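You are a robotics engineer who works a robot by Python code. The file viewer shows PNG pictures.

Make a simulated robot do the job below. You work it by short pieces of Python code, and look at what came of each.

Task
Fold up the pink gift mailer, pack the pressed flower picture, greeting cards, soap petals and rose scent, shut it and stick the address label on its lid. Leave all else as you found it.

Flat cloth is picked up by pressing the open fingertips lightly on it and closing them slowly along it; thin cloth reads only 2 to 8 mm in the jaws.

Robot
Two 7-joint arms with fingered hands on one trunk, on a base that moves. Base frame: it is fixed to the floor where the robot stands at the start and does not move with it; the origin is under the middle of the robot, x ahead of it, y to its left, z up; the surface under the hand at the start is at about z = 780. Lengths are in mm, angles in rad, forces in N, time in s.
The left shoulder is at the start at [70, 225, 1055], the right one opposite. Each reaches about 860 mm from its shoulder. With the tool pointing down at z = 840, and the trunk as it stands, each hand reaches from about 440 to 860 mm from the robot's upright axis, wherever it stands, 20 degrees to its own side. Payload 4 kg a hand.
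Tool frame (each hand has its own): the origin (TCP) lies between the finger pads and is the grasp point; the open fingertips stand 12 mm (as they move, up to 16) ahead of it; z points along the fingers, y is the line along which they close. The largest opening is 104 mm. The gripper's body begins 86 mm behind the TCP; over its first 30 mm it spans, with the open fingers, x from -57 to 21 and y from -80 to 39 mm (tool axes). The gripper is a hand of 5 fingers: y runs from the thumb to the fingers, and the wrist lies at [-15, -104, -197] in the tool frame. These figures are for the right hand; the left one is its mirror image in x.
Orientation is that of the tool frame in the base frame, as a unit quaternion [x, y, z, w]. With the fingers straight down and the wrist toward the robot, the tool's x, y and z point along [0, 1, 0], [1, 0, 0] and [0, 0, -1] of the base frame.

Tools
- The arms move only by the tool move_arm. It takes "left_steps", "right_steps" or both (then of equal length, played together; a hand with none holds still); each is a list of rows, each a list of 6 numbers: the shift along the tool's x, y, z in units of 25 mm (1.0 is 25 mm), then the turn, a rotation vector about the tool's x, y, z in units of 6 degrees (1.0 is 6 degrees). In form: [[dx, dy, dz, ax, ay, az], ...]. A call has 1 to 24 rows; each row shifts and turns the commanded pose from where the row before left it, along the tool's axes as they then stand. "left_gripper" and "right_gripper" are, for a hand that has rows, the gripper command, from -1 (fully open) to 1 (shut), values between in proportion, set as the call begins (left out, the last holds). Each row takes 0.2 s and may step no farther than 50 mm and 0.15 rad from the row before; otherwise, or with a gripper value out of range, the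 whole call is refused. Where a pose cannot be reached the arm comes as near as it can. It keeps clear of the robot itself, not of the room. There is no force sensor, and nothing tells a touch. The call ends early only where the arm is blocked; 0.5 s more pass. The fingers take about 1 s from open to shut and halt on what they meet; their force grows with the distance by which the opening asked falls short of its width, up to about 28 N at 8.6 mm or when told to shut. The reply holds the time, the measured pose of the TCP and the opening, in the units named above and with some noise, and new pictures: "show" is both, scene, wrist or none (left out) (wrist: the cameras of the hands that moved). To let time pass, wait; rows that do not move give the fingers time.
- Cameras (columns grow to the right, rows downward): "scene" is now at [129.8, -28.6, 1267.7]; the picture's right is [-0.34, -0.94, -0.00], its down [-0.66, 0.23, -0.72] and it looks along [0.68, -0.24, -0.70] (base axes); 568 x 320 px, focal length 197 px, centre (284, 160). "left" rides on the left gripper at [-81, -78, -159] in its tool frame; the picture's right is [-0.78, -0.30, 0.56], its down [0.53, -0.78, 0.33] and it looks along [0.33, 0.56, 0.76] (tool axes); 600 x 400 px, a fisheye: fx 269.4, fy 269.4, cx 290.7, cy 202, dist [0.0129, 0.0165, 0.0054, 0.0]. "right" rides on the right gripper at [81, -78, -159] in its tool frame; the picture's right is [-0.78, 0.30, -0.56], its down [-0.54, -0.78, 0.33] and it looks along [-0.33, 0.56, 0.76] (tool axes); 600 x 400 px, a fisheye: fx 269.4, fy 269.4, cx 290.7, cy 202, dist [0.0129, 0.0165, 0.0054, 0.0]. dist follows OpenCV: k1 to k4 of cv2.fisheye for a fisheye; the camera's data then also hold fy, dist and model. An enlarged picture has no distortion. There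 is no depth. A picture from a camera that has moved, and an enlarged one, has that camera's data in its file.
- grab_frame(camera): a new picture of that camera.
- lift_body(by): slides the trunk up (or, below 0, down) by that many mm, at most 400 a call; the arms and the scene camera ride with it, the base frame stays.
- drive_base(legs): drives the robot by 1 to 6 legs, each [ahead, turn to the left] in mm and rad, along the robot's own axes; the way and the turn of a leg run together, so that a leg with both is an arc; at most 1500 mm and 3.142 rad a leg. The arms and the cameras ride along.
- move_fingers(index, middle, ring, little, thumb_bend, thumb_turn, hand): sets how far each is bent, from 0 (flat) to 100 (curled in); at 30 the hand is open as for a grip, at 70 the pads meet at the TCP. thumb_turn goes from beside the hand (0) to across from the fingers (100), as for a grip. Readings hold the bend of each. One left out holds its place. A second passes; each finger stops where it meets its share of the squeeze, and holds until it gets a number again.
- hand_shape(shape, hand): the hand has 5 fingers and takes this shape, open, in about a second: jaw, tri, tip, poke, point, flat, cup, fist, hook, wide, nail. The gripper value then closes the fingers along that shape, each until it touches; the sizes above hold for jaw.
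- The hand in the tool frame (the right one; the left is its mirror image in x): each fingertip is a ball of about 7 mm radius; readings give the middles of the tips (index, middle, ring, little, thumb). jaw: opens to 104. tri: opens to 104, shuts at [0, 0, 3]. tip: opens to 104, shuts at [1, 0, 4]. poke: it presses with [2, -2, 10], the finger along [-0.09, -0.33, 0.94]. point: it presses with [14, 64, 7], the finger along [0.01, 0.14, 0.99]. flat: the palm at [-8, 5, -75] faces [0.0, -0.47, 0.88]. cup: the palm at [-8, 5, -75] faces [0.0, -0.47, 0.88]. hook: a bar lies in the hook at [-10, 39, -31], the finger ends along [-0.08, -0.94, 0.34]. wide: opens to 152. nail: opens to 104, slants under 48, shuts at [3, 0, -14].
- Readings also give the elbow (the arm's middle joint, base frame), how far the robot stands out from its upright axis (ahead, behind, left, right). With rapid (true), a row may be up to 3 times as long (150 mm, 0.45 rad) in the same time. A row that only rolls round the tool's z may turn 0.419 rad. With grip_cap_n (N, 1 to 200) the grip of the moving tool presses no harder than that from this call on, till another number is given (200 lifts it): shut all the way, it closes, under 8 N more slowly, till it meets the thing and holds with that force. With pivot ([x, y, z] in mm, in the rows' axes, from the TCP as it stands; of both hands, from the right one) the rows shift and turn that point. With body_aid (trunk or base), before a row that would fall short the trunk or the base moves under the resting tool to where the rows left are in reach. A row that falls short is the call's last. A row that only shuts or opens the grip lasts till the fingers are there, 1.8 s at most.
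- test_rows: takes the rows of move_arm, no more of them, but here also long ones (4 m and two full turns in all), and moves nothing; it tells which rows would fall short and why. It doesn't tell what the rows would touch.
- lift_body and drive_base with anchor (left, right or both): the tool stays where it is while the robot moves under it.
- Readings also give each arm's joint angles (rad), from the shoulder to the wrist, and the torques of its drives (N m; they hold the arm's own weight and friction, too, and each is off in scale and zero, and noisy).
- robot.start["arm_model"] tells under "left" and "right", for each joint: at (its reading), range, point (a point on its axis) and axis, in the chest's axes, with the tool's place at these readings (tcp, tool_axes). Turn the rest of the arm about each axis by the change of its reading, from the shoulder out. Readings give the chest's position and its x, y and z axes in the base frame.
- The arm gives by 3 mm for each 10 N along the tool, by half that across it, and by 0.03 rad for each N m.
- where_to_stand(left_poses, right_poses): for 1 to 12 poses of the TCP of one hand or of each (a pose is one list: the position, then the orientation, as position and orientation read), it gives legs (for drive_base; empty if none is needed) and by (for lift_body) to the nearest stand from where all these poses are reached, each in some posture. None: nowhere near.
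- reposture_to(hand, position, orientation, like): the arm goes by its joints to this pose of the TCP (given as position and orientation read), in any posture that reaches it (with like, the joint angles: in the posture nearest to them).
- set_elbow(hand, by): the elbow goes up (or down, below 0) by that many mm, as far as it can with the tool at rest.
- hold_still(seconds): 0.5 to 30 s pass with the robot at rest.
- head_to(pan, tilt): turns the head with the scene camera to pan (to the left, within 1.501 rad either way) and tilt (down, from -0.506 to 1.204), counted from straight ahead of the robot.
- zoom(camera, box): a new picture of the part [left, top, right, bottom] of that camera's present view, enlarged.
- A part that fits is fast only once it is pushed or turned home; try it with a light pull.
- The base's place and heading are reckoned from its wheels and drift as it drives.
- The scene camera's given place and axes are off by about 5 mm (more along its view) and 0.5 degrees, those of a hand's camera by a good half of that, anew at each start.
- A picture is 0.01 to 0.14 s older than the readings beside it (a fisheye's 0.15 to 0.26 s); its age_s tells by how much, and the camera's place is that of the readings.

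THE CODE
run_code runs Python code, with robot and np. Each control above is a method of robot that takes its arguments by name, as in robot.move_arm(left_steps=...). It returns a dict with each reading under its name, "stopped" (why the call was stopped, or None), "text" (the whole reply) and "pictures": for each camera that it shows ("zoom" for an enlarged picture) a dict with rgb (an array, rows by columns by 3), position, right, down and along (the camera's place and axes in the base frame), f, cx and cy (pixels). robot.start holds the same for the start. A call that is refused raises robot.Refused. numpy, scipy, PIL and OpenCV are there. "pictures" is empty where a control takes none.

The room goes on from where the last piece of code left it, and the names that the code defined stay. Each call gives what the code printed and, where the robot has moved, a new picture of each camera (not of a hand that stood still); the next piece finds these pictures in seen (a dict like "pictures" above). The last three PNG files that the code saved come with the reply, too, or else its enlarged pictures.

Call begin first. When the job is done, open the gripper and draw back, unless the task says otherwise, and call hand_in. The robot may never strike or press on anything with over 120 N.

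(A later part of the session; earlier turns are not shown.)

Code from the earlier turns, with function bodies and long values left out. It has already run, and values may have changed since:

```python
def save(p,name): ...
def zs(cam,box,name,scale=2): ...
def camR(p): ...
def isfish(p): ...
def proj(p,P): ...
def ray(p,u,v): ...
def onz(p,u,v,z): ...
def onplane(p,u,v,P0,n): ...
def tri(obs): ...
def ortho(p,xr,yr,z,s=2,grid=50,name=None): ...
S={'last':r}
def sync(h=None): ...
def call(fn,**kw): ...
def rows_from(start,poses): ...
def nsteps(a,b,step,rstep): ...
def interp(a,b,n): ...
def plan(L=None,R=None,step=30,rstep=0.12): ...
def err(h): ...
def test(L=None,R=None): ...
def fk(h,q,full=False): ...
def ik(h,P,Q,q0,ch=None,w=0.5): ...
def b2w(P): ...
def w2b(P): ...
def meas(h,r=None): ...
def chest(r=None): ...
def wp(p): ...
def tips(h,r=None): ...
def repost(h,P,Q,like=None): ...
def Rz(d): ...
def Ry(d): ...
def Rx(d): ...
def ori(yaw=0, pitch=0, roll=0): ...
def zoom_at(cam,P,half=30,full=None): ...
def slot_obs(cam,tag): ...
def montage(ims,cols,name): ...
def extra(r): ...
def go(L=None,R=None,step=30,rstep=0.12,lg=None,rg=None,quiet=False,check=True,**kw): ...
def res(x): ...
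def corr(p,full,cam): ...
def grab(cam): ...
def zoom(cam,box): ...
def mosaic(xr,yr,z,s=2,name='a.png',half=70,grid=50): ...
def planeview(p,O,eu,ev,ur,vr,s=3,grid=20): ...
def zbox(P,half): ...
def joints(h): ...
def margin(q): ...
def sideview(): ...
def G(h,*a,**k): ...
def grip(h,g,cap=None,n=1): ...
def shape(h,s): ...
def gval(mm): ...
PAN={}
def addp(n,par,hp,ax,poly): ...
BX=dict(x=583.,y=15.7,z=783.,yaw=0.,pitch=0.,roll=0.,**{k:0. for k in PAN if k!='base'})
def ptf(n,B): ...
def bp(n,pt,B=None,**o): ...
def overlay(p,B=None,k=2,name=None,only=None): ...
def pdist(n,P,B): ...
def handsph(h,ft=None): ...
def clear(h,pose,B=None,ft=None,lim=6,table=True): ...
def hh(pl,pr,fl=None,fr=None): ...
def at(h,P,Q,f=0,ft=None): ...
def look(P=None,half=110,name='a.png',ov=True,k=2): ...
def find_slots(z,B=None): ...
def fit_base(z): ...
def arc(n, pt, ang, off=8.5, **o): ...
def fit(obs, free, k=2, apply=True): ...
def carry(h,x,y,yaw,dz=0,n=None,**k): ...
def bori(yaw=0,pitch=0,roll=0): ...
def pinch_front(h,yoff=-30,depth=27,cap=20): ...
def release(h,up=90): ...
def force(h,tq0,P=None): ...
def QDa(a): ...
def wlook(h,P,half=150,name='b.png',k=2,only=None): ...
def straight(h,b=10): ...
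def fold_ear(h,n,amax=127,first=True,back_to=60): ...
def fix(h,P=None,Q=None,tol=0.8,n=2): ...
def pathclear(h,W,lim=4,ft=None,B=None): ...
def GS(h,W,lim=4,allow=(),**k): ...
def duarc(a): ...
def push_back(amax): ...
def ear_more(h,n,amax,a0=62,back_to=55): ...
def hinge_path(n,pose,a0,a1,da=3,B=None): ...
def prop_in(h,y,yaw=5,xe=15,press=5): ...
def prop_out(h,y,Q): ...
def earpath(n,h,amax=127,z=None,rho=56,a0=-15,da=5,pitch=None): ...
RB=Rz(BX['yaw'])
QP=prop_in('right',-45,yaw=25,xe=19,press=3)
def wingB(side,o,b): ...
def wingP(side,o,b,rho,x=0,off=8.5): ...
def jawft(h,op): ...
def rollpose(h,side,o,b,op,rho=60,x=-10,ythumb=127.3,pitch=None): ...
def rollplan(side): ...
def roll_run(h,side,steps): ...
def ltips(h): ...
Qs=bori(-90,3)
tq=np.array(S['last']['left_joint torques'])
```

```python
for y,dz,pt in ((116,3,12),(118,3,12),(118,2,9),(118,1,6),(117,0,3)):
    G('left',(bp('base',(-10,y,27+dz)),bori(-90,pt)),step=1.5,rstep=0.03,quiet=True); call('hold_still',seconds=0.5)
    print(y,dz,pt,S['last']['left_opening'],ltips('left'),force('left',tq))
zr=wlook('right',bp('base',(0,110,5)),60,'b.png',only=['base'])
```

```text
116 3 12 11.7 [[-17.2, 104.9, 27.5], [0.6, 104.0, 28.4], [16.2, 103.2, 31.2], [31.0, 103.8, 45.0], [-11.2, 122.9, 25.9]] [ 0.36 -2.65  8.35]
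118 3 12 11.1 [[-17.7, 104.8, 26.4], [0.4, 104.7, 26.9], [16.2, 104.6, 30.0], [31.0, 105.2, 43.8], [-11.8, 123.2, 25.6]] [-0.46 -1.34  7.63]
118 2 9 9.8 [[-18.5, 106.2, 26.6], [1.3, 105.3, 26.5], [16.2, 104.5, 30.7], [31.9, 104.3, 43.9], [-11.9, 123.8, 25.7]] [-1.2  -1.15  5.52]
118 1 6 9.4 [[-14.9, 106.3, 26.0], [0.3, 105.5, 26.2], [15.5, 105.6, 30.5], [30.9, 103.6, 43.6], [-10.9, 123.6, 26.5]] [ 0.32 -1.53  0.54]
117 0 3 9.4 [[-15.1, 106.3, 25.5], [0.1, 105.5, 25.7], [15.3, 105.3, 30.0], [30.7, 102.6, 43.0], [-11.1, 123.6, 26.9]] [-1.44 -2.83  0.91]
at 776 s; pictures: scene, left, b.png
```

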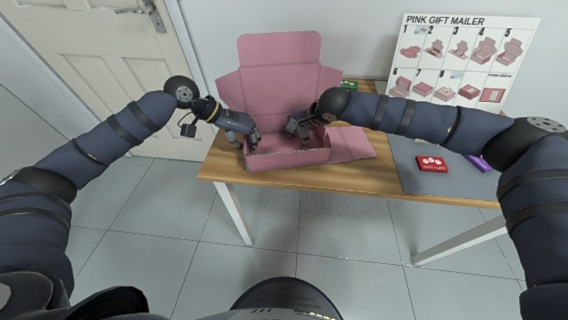

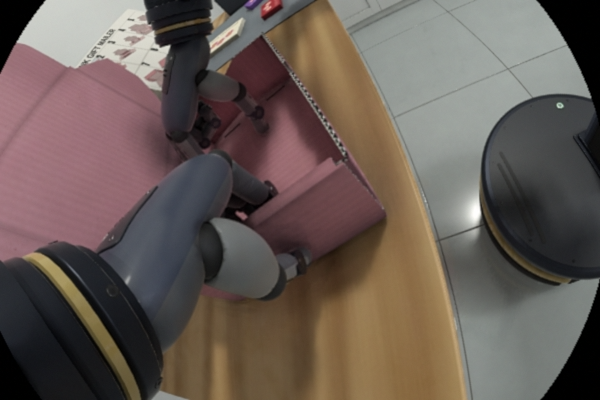

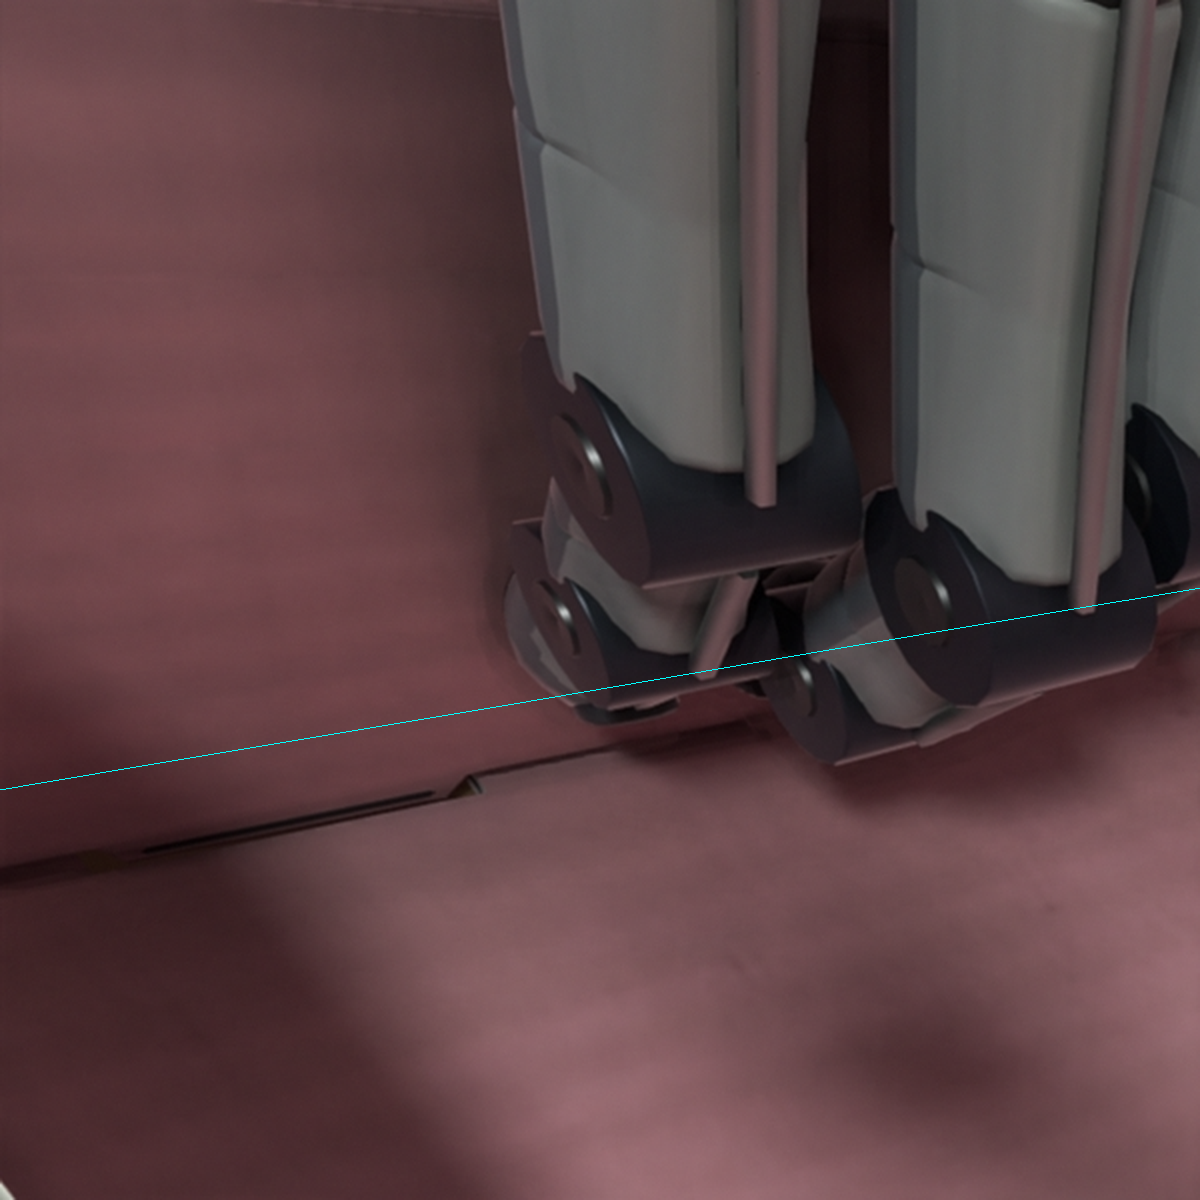

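```python
grip('left',gval(15)); call('hold_still',seconds=0.5); print(ltips('left'))
grip('left',gval(24)); call('hold_still',seconds=1)
grip('left',gval(40)); call('hold_still',seconds=1)
zr=wlook('right',bp('base',(0,110,35)),120,'b.png'); z=look(bp('base',(20,90,60)),70)
```

```text
left opening 15.0 {}
[[-14.9, 102.4, 22.6], [-0.4, 102.6, 24.0], [15.8, 104.2, 27.2], [31.1, 102.1, 39.7], [-11.9, 127.4, 23.7]]
left opening 23.4 {}
left opening 38.6 {}
at 781 s; pictures: scene, left, b.png, a.png
```

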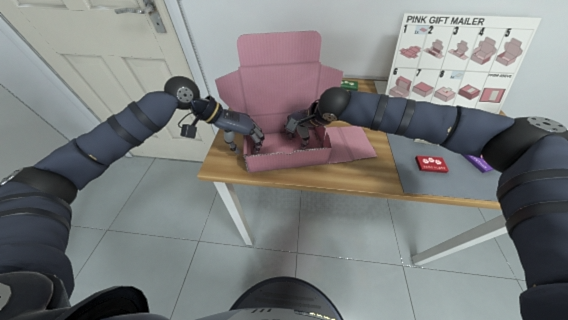

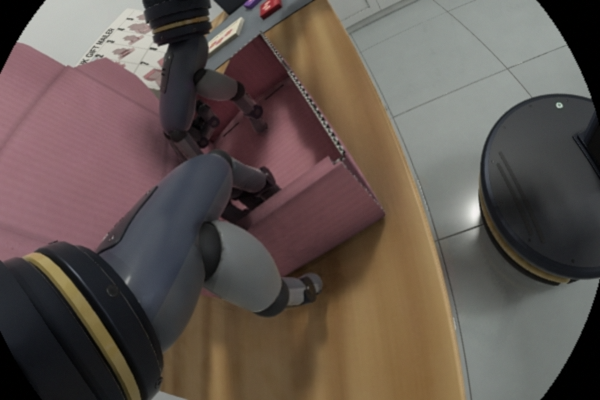

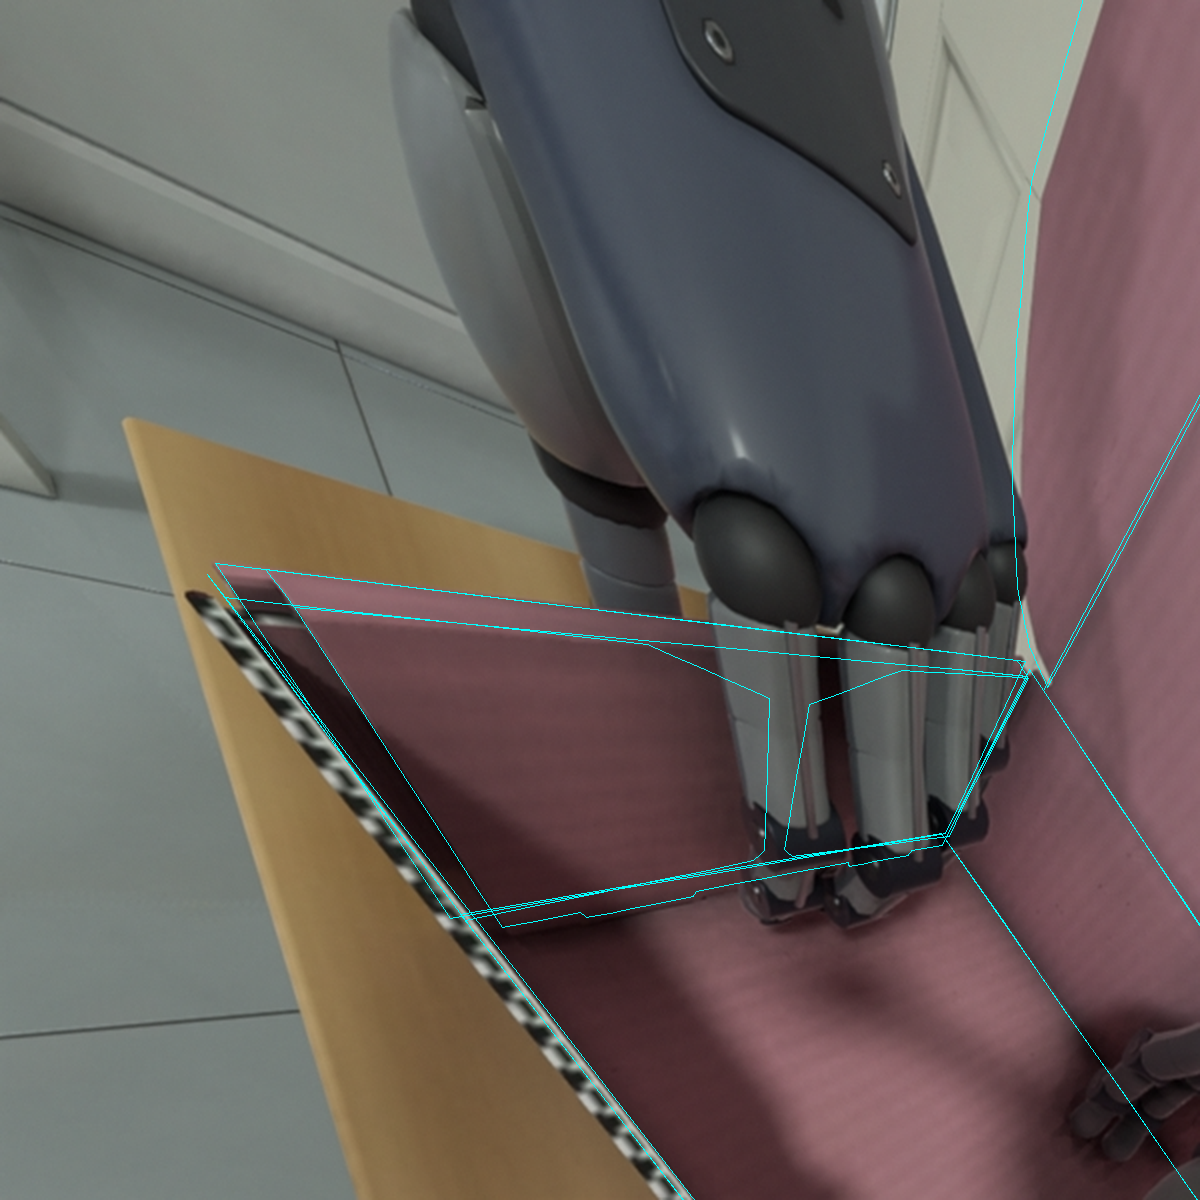

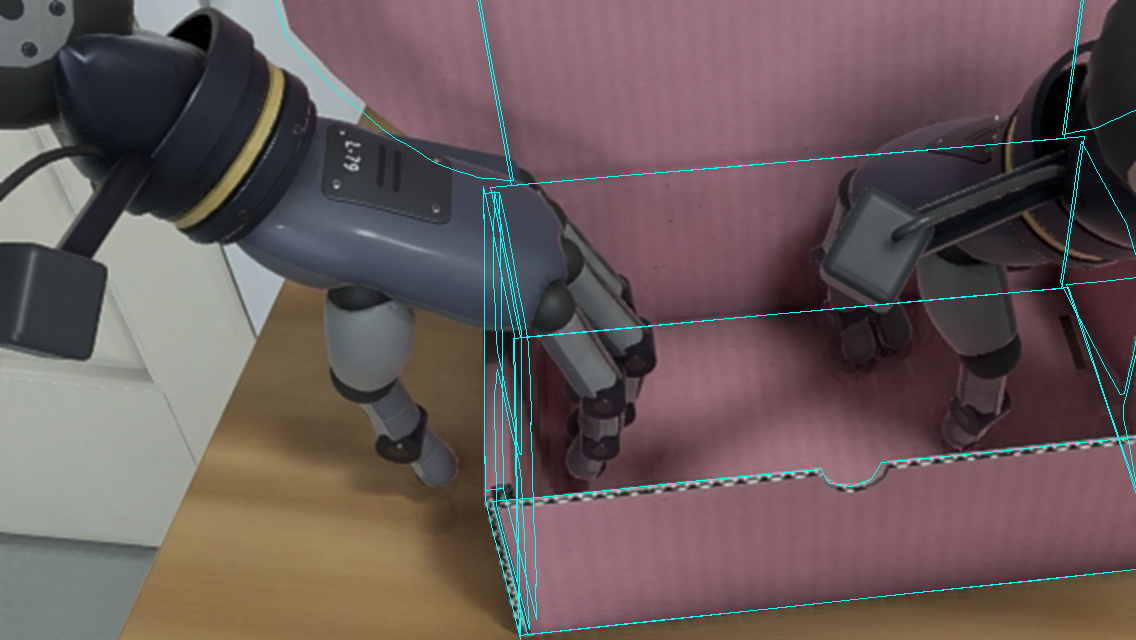

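```python
GS('left',(bp('base',(-10,116,125)),bori(-90,3)),step=15,lim=2)
GS('left',(bp('base',(-20,300,150)),bori(-60,10)),step=25)
zr=wlook('right',bp('base',(0,110,15)),90,'b.png',only=['base'])
prop_out('right',-45,QP)
GS('right',(bp('base',(-60,-200,150)),bori(20,0)),step=25)
BX.update(back=90.5)
z=zbox(bp('base',(20,-30,60)),100); overlay(z,name='a.png');
```

```text
left at [498.94 166.82 906.9 ] err [-1.49 -0.92 -1.1 ] [0.13 0.01 0.08] open 38.9
left at [447.14 346.84 932.6 ] err [ 0.92  2.99 -0.4 ] [-0.07 -0.14  0.29] open 39.0
right at [548.06  13.63 807.7 ] err [ 0.92  0.18 -0.3 ] [ 0.06 -0.25  0.18] open 47.6
right at [542.86  12.52 908.2 ] err [-1.37 -0.21  0.2 ] [ 0.06 -0.25  0.18] open 47.6
right at [ 529.89 -151.2   930.9 ] err [ 1.52 -0.22 -2.1 ] [ 0.27 -0.31  0.52] open 47.6
at 791 s; pictures: scene, right, left, b.png, a.png
```

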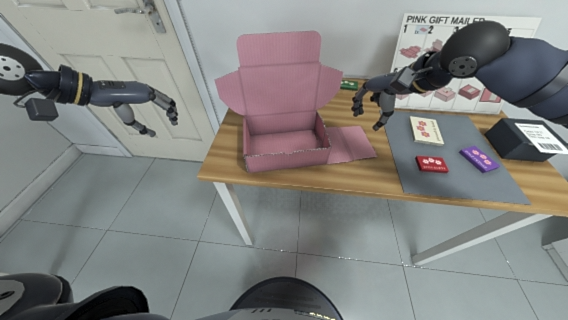

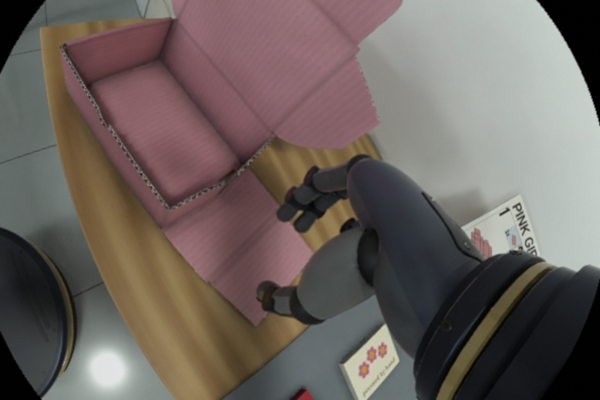

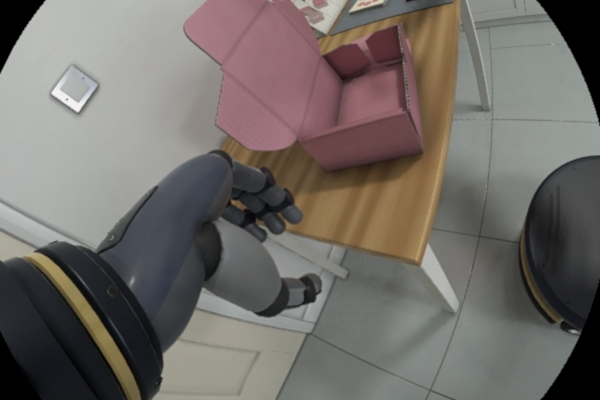

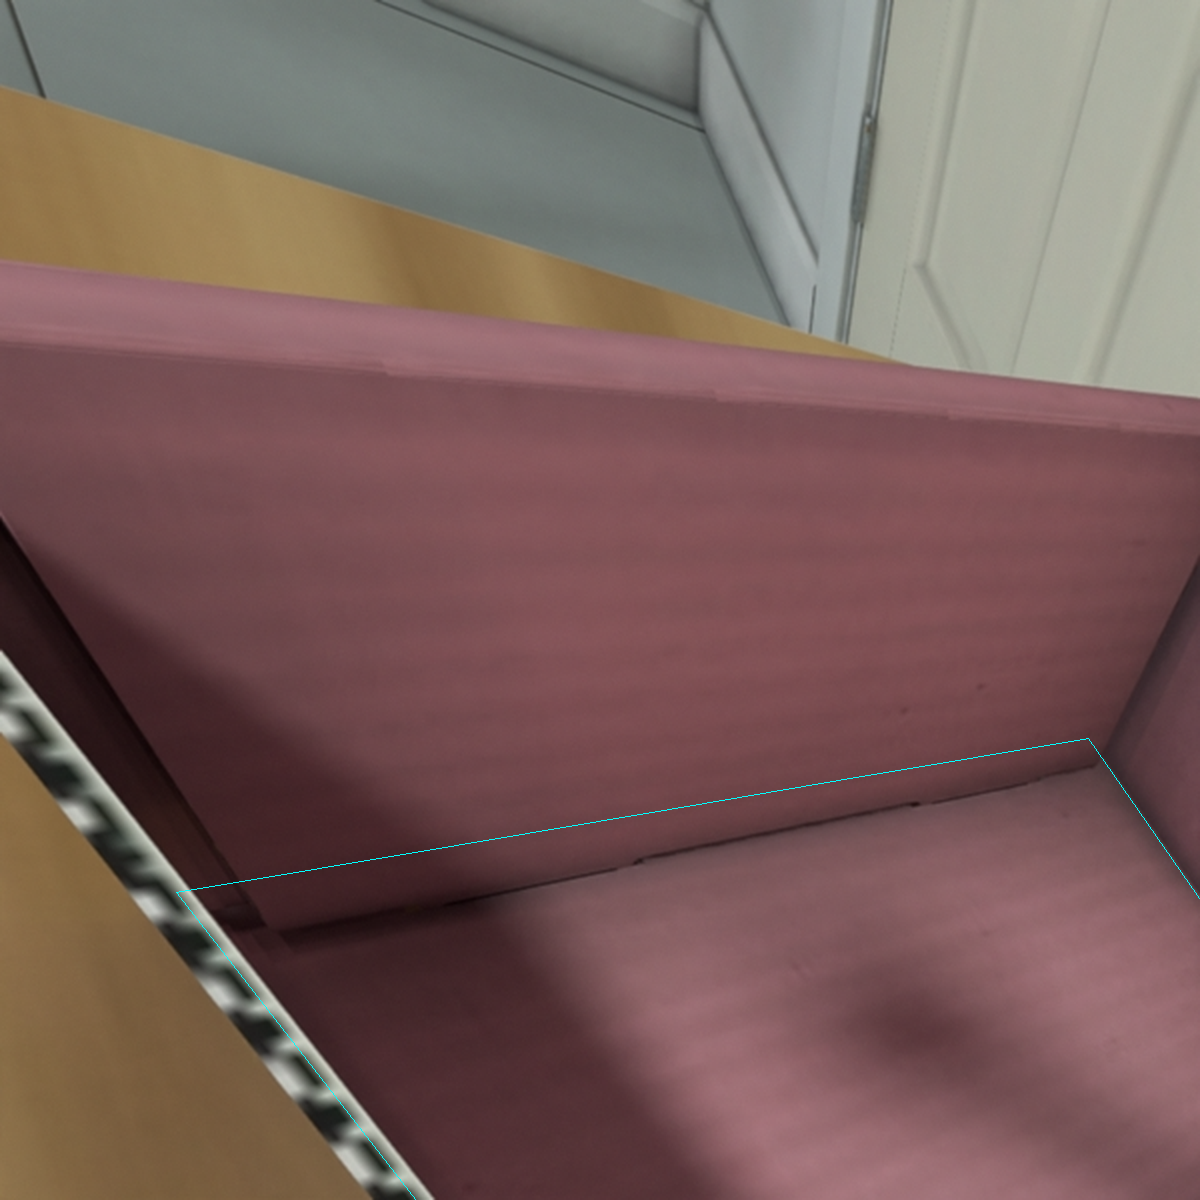

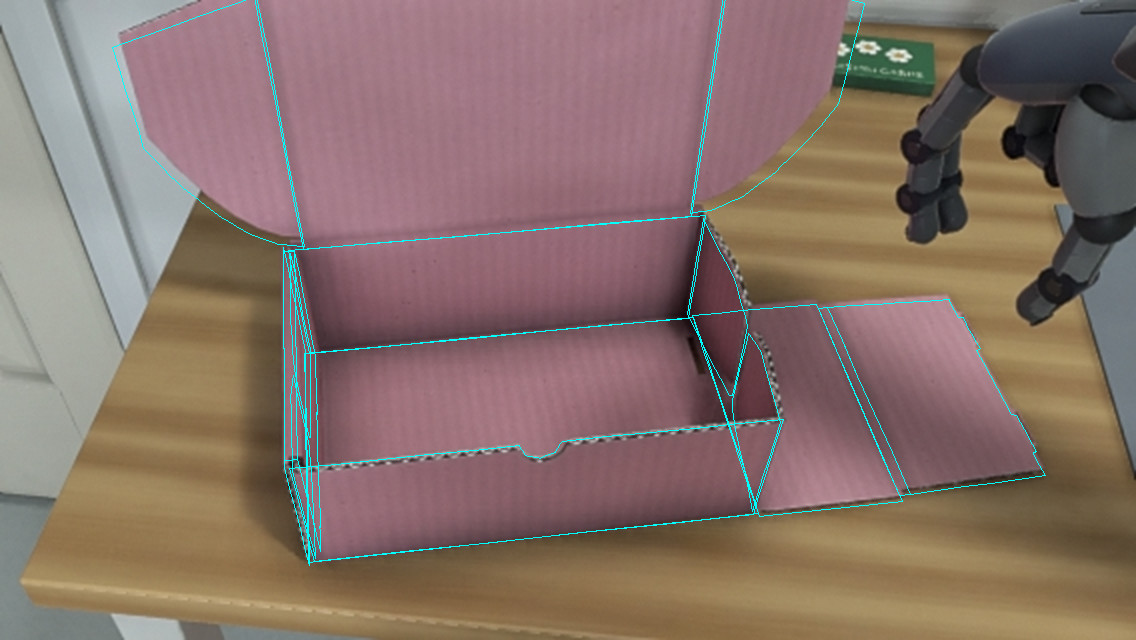

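```python
fit([(z,'inR',(71,-279.5),(948,296)),(z,'inR',(-71,-279.5),(1042,471)),(z,'outR',(-78,-196.5),(901,497)),(z,'base',(-76,118.5),(309,561))],['x','y','yaw']); RB=Rz(BX['yaw'])
BX.update(back=86,lid=-1,duR=-8,front=88.5)
pinch_front('right')
carry('right',507,30,-25,dz=1.5); RB=Rz(BX['yaw'])
release('right')
GS('right',(bp('base',(-60,-250,150)),bori(45,0)),step=25)
call('head_to',pan=0.0,tilt=0.9)
z=zbox(bp('base',(20,-50,100)),135); overlay(z,name='a.png');
```

```text
{'x': 539.8, 'y': 58.1, 'yaw': 14.3} res [-2.  0.  1.  0.  0.  0. -0. -1.]
right at [471.3    8.71 912.3 ] err [-0.22 -1.03  2.34] [ 0.11 -0.31 -0.06] open 41.5
right at [471.79  11.78 835.1 ] err [ 0.27  2.04 -2.86] [ 0.16 -0.2   0.11] open 41.5
centre [469.47  11.43 833.77] wall [471.52   9.74 834.96]
right opening 15.3 {}
right opening 0.0 {}
right at [421.63  35.82 838.5 ] err [-1.9  -0.01  0.54] [-0.33 -0.48  0.03] open 0.0
right opening 12.0 {}
right opening 35.9 {}
right at [422.81  35.14 927.7 ] err [-0.72 -0.68 -0.26] [-0.41 -0.4   0.03] open 36.2
chunk 0 of 9 right hand would fall short: row 6, 7, 8, 9 (row 6: joint 4 at its end (1 is at the shoulder); short by 7.0 mm and 0.017 rad; the last pose is in reach with the trunk moved by -100.0 mm; with body_aid the robot looks for a place from which the rows are in reach)
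right fingertips at the last pose, as now bent (base frame): [[475.0, 131.0, 929.0], [473.0, 114.0, 930.0], [439.0, 100.0, 988.0], [436.0, 88.0, 996.0], [422.0, 126.0, 930.0]]
Traceback (most recent call last):
  File "code93", line 7, in <module>
    GS('right',(bp('base',(-60,-250,150)),bori(45,0)),step=25)
    ~~^^^^^^^^^^^^^^^^^^^^^^^^^^^^^^^^^^^^^^^^^^^^^^^^^^^^^^^^
  File "code59", line 20, in GS
    return G(h,W,**k)
  File "code19", line 13, in G
    return go(**{'L' if h=='left' else 'R':a[0]},**k)
  File "code12", line 12, in go
    print('chunk',i,'of',n,t[:900]); raise RuntimeError('out of reach')
                                     ^^^^^^^^^^^^^^^^^^^^^^^^^^^^^^^^^^
RuntimeError: out of reach
at 809 s; pictures: scene, right
```

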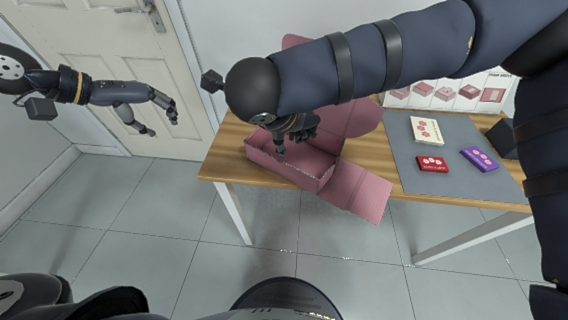

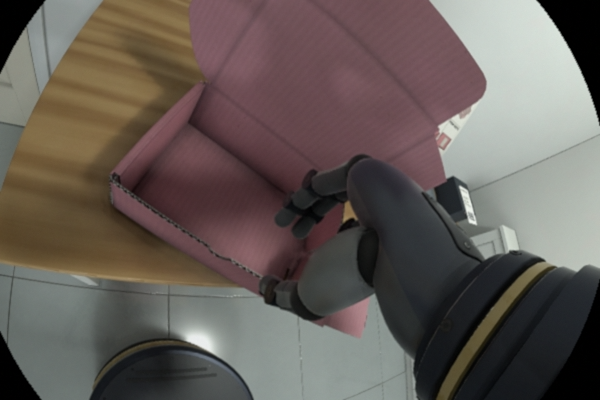

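```python
r=call('head_to',pan=0.0,tilt=0.95)
p=grab('scene'); overlay(p,name='a.png',k=2)
print(S['last']['text'][:2500])
```

```text
time: 809.9
left_position: [751.4, 555.9, 932.1]
left_orientation: [0.981, 0.173, 0.016, 0.086]
left_opening: 39.0
left_shape: jaw
left_bend: [55.0, 55.0, 54.0, 55.0, 55.0, 100.0]
left_fingertips: [[-6.6, 26.2, 4.2], [10.5, 26.9, 3.8], [28.1, 28.6, 1.3], [41.6, 30.2, -11.8], [0.1, -27.7, 2.8]]
left_joint angles: [0.848, 1.593, -0.684, 2.0, 2.004, -0.963, -0.485]
left_joint torques: [5.58, 6.31, 4.42, -1.06, 0.33, 0.82, 0.07]
left_elbow: [496.6, 900.7, 1061.0]
right_position: [602.8, 281.5, 927.2]
right_orientation: [0.937, 0.35, 0.0, 0.005]
right_opening: 36.2
right_shape: tri
right_bend: [56.0, 56.0, 95.0, 96.0, 56.0, 100.0]
right_fingertips: [[8.6, 25.9, 3.9], [-8.6, 24.5, 3.8], [-25.7, -7.0, -54.9], [-37.0, -8.6, -62.4], [0.6, -26.0, 2.5]]
right_joint angles: [1.983, 0.106, -1.693, 1.963, 1.421, -1.772, 2.246]
right_joint torques: [11.04, 2.42, 8.01, -2.01, -0.49, -0.3, 0.07]
right_elbow: [449.5, 56.5, 1184.3]
trunk travel left (down, up): [-550.0, 390.0]
robot x, y, heading: [199.6, 423.4, -0.407]
stands out: [519.0, 270.0, 619.0, 308.0]
chest position: [199.6, 425.8, 1053.5]
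chest axes: [[0.9192, -0.3937, -0.0001], [0.3937, 0.9192, -0.0002], [0.0002, 0.0002, 1.0]]
head pan, tilt: [0.0, 0.948]
at 810 s; pictures: scene, a.png
```

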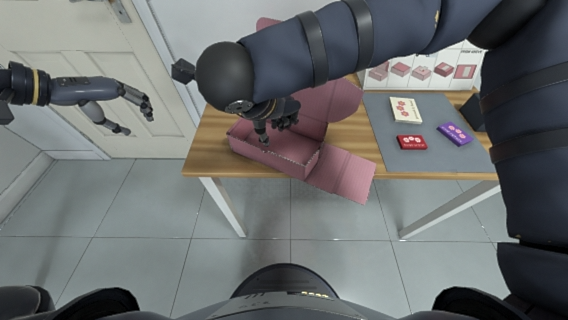

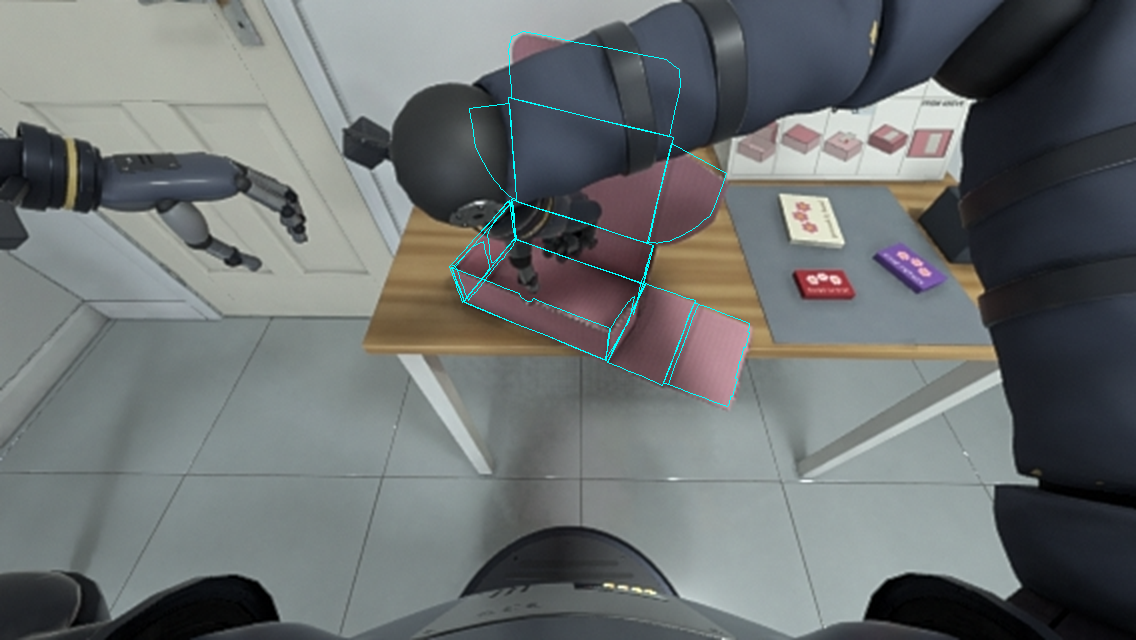

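```python
r=call('drive_base',legs=[[-80,0]]); sync()
print(meas('left')[0],meas('right')[0], b2w([*r['robot x, y, heading'][:2],0]) if 'robot x, y, heading' in r else list(r))
print(pathclear('right',[(np.array([380,-250,960.]),ori(0,0))]))
G('right',[(np.array([380,-100,960.]),ori(-10,0)),(np.array([380,-300,960.]),ori(0,0))])
z=look([500,0,800],110,'a.png')
print(joints('right'),joints('left'))
```

```text
[368.91 345.2  930.7 ] [345.84  34.61 924.6 ] [-84.32  -3.7    0.  ]
{}
right at [ 378.5  -301.48  962.  ] err [-1.5  -1.48  2.  ] [ 0.42 -0.41 -0.18] open 36.2
[ 2.    1.38 -1.65  2.24  1.34 -1.37  0.91] [ 0.85  1.59 -0.69  2.    2.   -0.96 -0.49]
at 814 s; pictures: scene, right, left, a.png
```

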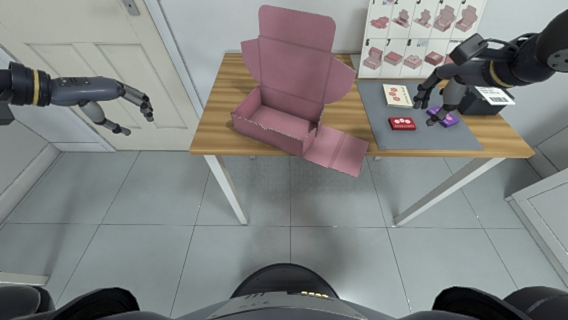

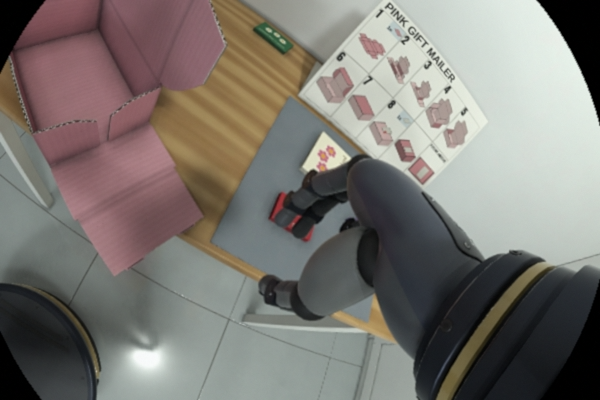

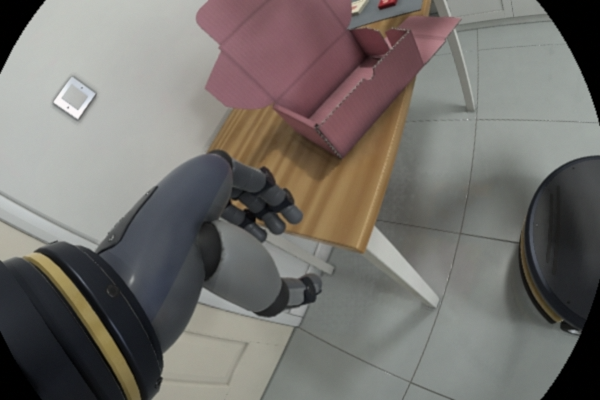

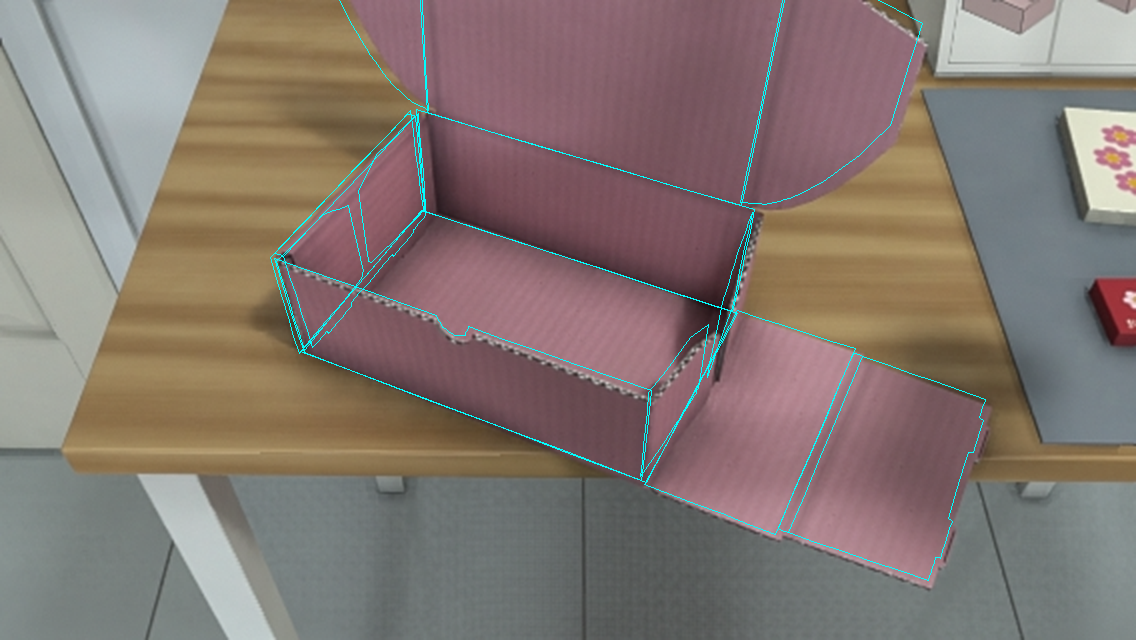

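```python
print(PAN['inR']['poly'],PAN['outR']['poly'])
fit([(z,'inR',(71,-279.5),(990,404)),(z,'inR',(-71,-279.5),(932,586)),(z,'outR',(-78,-196.5),(779,539)),(z,'base',(-76,118.5),(304,354)),(z,'front',(-155,-117),(654,396))],['x','y','yaw'])
overlay(z,name='a.png')
zr=wlook('right',bp('base',(0,-150)),150,'b.png')
```

```text
[[ -74.  -202.5    0. ]
 [ -71.  -279.5    0. ]
 [ -55.  -279.5    0. ]
 [ -54.  -282.     0. ]
 [ -27.  -282.     0. ]
 [ -26.  -279.5    0. ]
 [  26.  -279.5    0. ]
 [  27.  -282.     0. ]
 [  54.  -282.     0. ]
 [  55.  -279.5    0. ]
 [  71.  -279.5    0. ]
 [  74.  -202.5    0. ]] [[ -78.  -118.     0. ]
 [ -78.  -196.5    0. ]
 [  78.  -196.5    0. ]
 [  78.  -118.     0. ]]
{'x': 504.7, 'y': 28.1, 'yaw': -25.3} res [-1.  0. -1.  0. -0. -0. -1. -1.  2. -0.]
at 814 s; pictures: a.png, b.png
```

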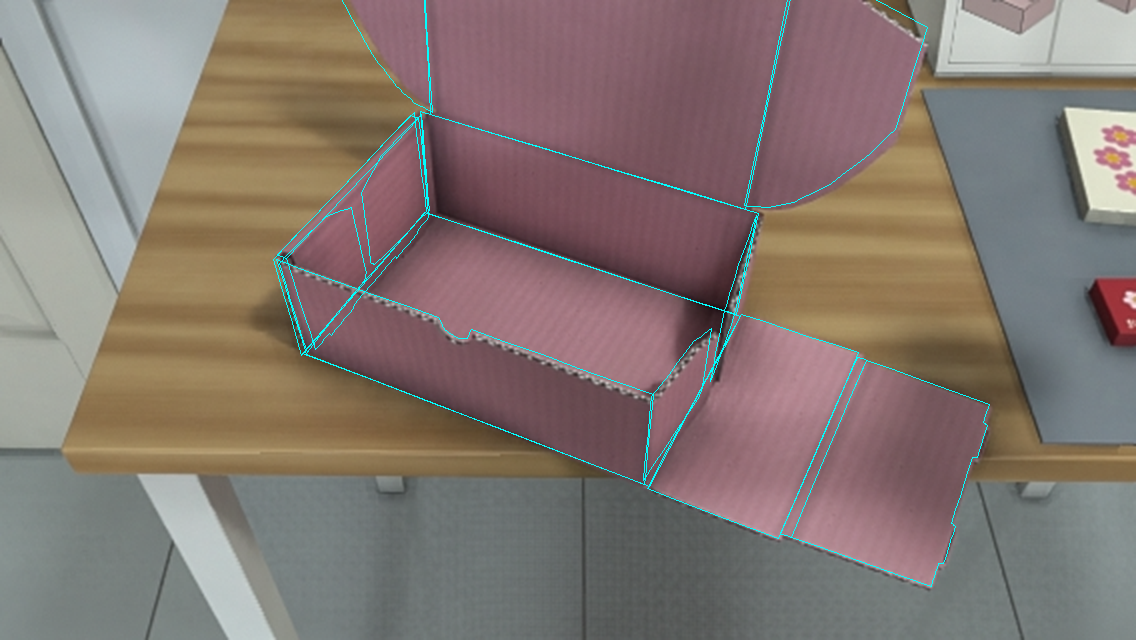

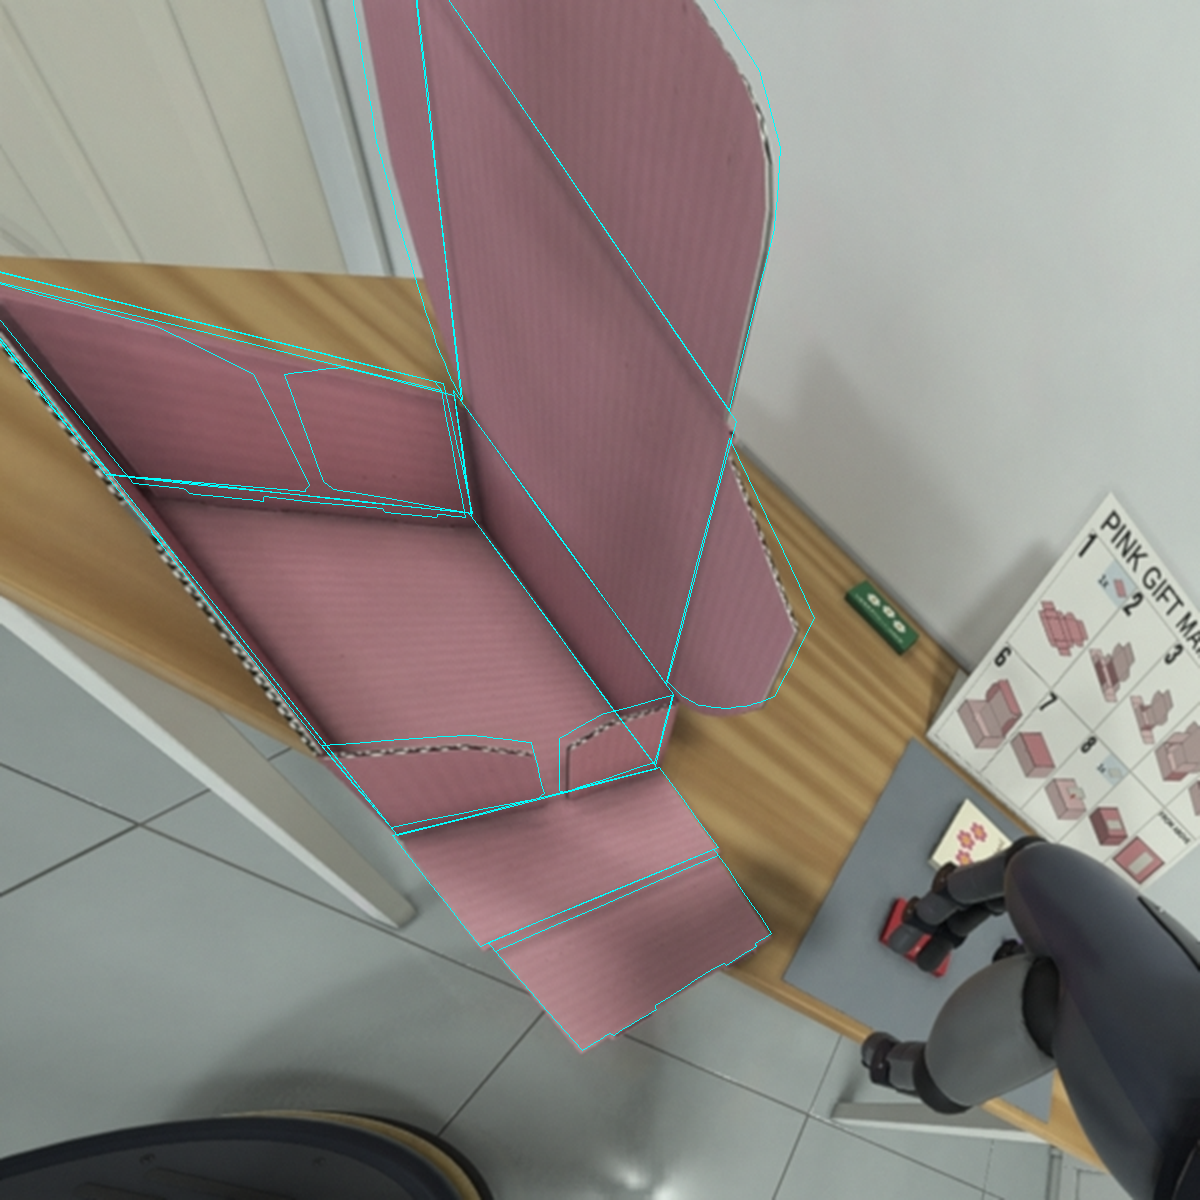

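```python
RB=Rz(BX['yaw'])
print(PAN['duR']['poly'].round())
def chk(h,P,Q,q0):
    q,e=ik(h,P,Q,q0); return q.round(2),round(e,1)
qB=np.array([2,1.3,-1.7,2.1,1.4,-1.3,0.84])
Ql=bori(-25,0)
for pt in [(-40,45,130),(16,45,3)]:
    print('L',pt,chk('left',bp('base',pt),Ql,joints('left')),chk('left',bp('base',pt),Ql,qB))
```

```text
[[ 156. -106.    0.]
 [ 158. -120.    0.]
 [ 165. -134.    0.]
 [ 180. -150.    0.]
 [ 200. -165.    0.]
 [ 220. -176.    0.]
 [ 274. -176.    0.]
 [ 297. -106.    0.]]
L (-40, 45, 130) (array([ 1.35,  0.62, -1.09,  1.69,  1.36, -1.29,  0.1 ]), np.float64(0.0)) (array([ 1.71,  0.68, -1.59,  1.69,  1.61, -0.98,  0.13]), np.float64(0.0))
L (16, 45, 3) (array([ 1.17,  0.48, -1.16,  1.42,  1.22, -1.08, -0.06]), np.float64(0.0)) (array([ 1.49,  0.52, -1.66,  1.42,  1.51, -0.78,  0.02]), np.float64(0.0))
at 814 s; pictures: none, as the robot has not moved
```

```python
fit([(z,'duR',(274,-176),(925,45)),(zr,'duR',(274,-176),(797,628)),(zr,'lid',(304,-105),(730,425))],['duR','lid'],apply=False)
fit([(z,'duR',(274,-176),(925,45)),(zr,'duR',(274,-176),(797,628))],['duR','lid'],apply=False)
shape('left','tri'); shape('right','point'); sync()
print(S['last']['right_fingertips'],S['last']['left_fingertips'])
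seq=[(-13,0,64,-20,40),(0,0,64,-20,40),(15,8,60,-20,40),(30,16,56,-18,40),(45,25,56,-16,37),(60,30,56,-14,33),(75,26,56,-14,29),(90,26,56,-14,25),(91,45,56,-14,25),(91,60,56,-14,25),(91,76,56,-14,25)]
def wpose(o,b,rho,x,pt,side='R',h='right'):
    return at(h,wingP(side,o,b,rho,x),bori(88 if side=='R' else -88,pt))
q=joints('right')
for s_ in seq:
    ps=wpose(*s_); q,e=ik('right',*ps,q)
    print(s_,ps[0].round(),q.round(2),round(e,1),clear('right',ps,wingB('R',s_[0],s_[1]),lim=6),hh((bp('base',(16,45,3)),Ql),ps))
```

```text
{'duR': 3.0, 'lid': -1.1} res [ -2.  -6.  -1. -10.   3.  -9.]
{'duR': -0.0, 'lid': 1.0} res [ -3.  -5.  -2. -10.]
[[13.8, 65.9, -2.0], [-8.5, -6.5, -54.3], [-25.0, -10.1, -60.4], [-36.3, -10.0, -62.2], [18.1, 32.9, -27.7]] [[-8.9, 59.5, 3.0], [8.4, 58.7, 3.4], [25.5, -6.9, -54.9], [37.0, -7.7, -62.3], [-0.7, -59.0, 1.6]]
(-13, 0, 64, -20, 40) [ 365. -249.  697.] [ 1.3   1.27 -2.17  1.69  0.51  0.75  0.53] 0.0 {'inR:f0': -6.6} (274, 'f0', 'f0')
(0, 0, 64, -20, 40) [ 362. -254.  731.] [ 1.4   1.36 -2.18  1.77  0.41  0.71  0.65] 0.0 {'inR:f0': -6.0} (276, 'f0', 'f0')
(15, 8, 60, -20, 40) [ 366. -247.  777.] [ 1.53  1.43 -2.17  1.87  0.27  0.64  0.84] 0.0 {'inR:f0': -5.5} (263, 'cam', 'f0')
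(30, 16, 56, -18, 40) [ 377. -227.  816.] [ 1.63  1.44 -2.15  1.94  0.17  0.56  1.01] 0.0 {'inR:f0': -0.5} (228, 'cam', 'f0')
(45, 25, 56, -16, 37) [ 392. -201.  852.] [ 1.82  1.39 -2.21  2.01  0.    0.44  1.29] 0.0 {'inR:f0': -0.5} (189, 'cam', 'f0')
(60, 30, 56, -14, 33) [ 408. -172.  875.] [ 2.02  1.26 -2.33  2.03 -0.07  0.34  1.49] 0.0 {'inR:f0': -0.5} (153, 'cam', 'f0')
(75, 26, 56, -14, 29) [ 420. -146.  888.] [ 2.14  1.11 -2.42  2.03 -0.07  0.27  1.61] 0.0 {'inR:f0': -0.5} (125, 'cam', 'f0')
(90, 26, 56, -14, 25) [ 435. -115.  892.] [ 2.18  0.94 -2.44  1.99 -0.04  0.21  1.69] 0.0 {'inR:f0': -0.5} (96, 'cam', 'f0')
(91, 45, 56, -14, 25) [443. -97. 882.] [ 2.1   0.9  -2.38  1.97 -0.02  0.17  1.69] 0.0 {'inR:f0': -0.5} (85, 'cam', 'f0')
(91, 60, 56, -14, 25) [448. -87. 872.] [ 2.04  0.87 -2.34  1.95 -0.02  0.14  1.67] 0.0 {'inR:f0': -0.5} (82, 'cam', 'f0')
(91, 76, 56, -14, 25) [452. -79. 857.] [ 1.97  0.85 -2.3   1.92 -0.02  0.12  1.65] 0.0 {'inR:f0': -0.5} (80, 'palm', 'f0')
at 816 s; pictures: scene, right, left
```

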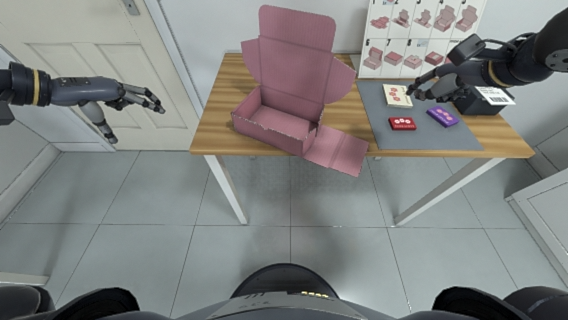

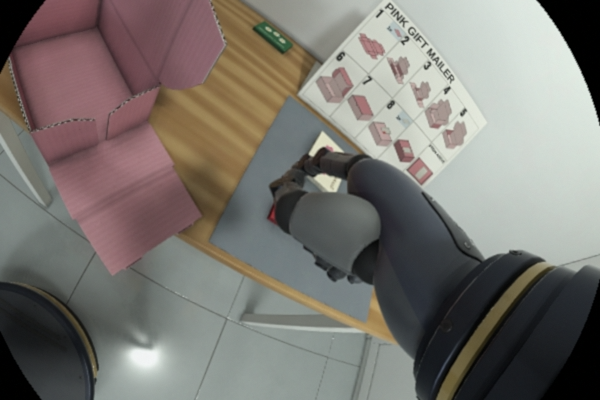

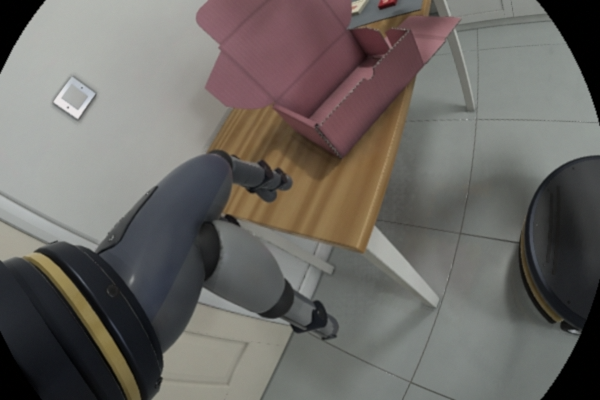

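```python
z1=look(bp('duR',(240,-150)),50,'a.png',ov=False)
f=grab('right'); u,v=proj(f,bp('duR',(240,-150))); z2=zoom('right',[u-55,max(v-55,0),u+55,max(v-55,0)+110]); print(z2['rgb'].shape)
overlay(z1,name='a.png',only=['duR','lid']); overlay(z2,name='b.png',only=['duR','lid'])
```

```text
(600, 600, 3)
at 816 s; pictures: a.png, b.png
```

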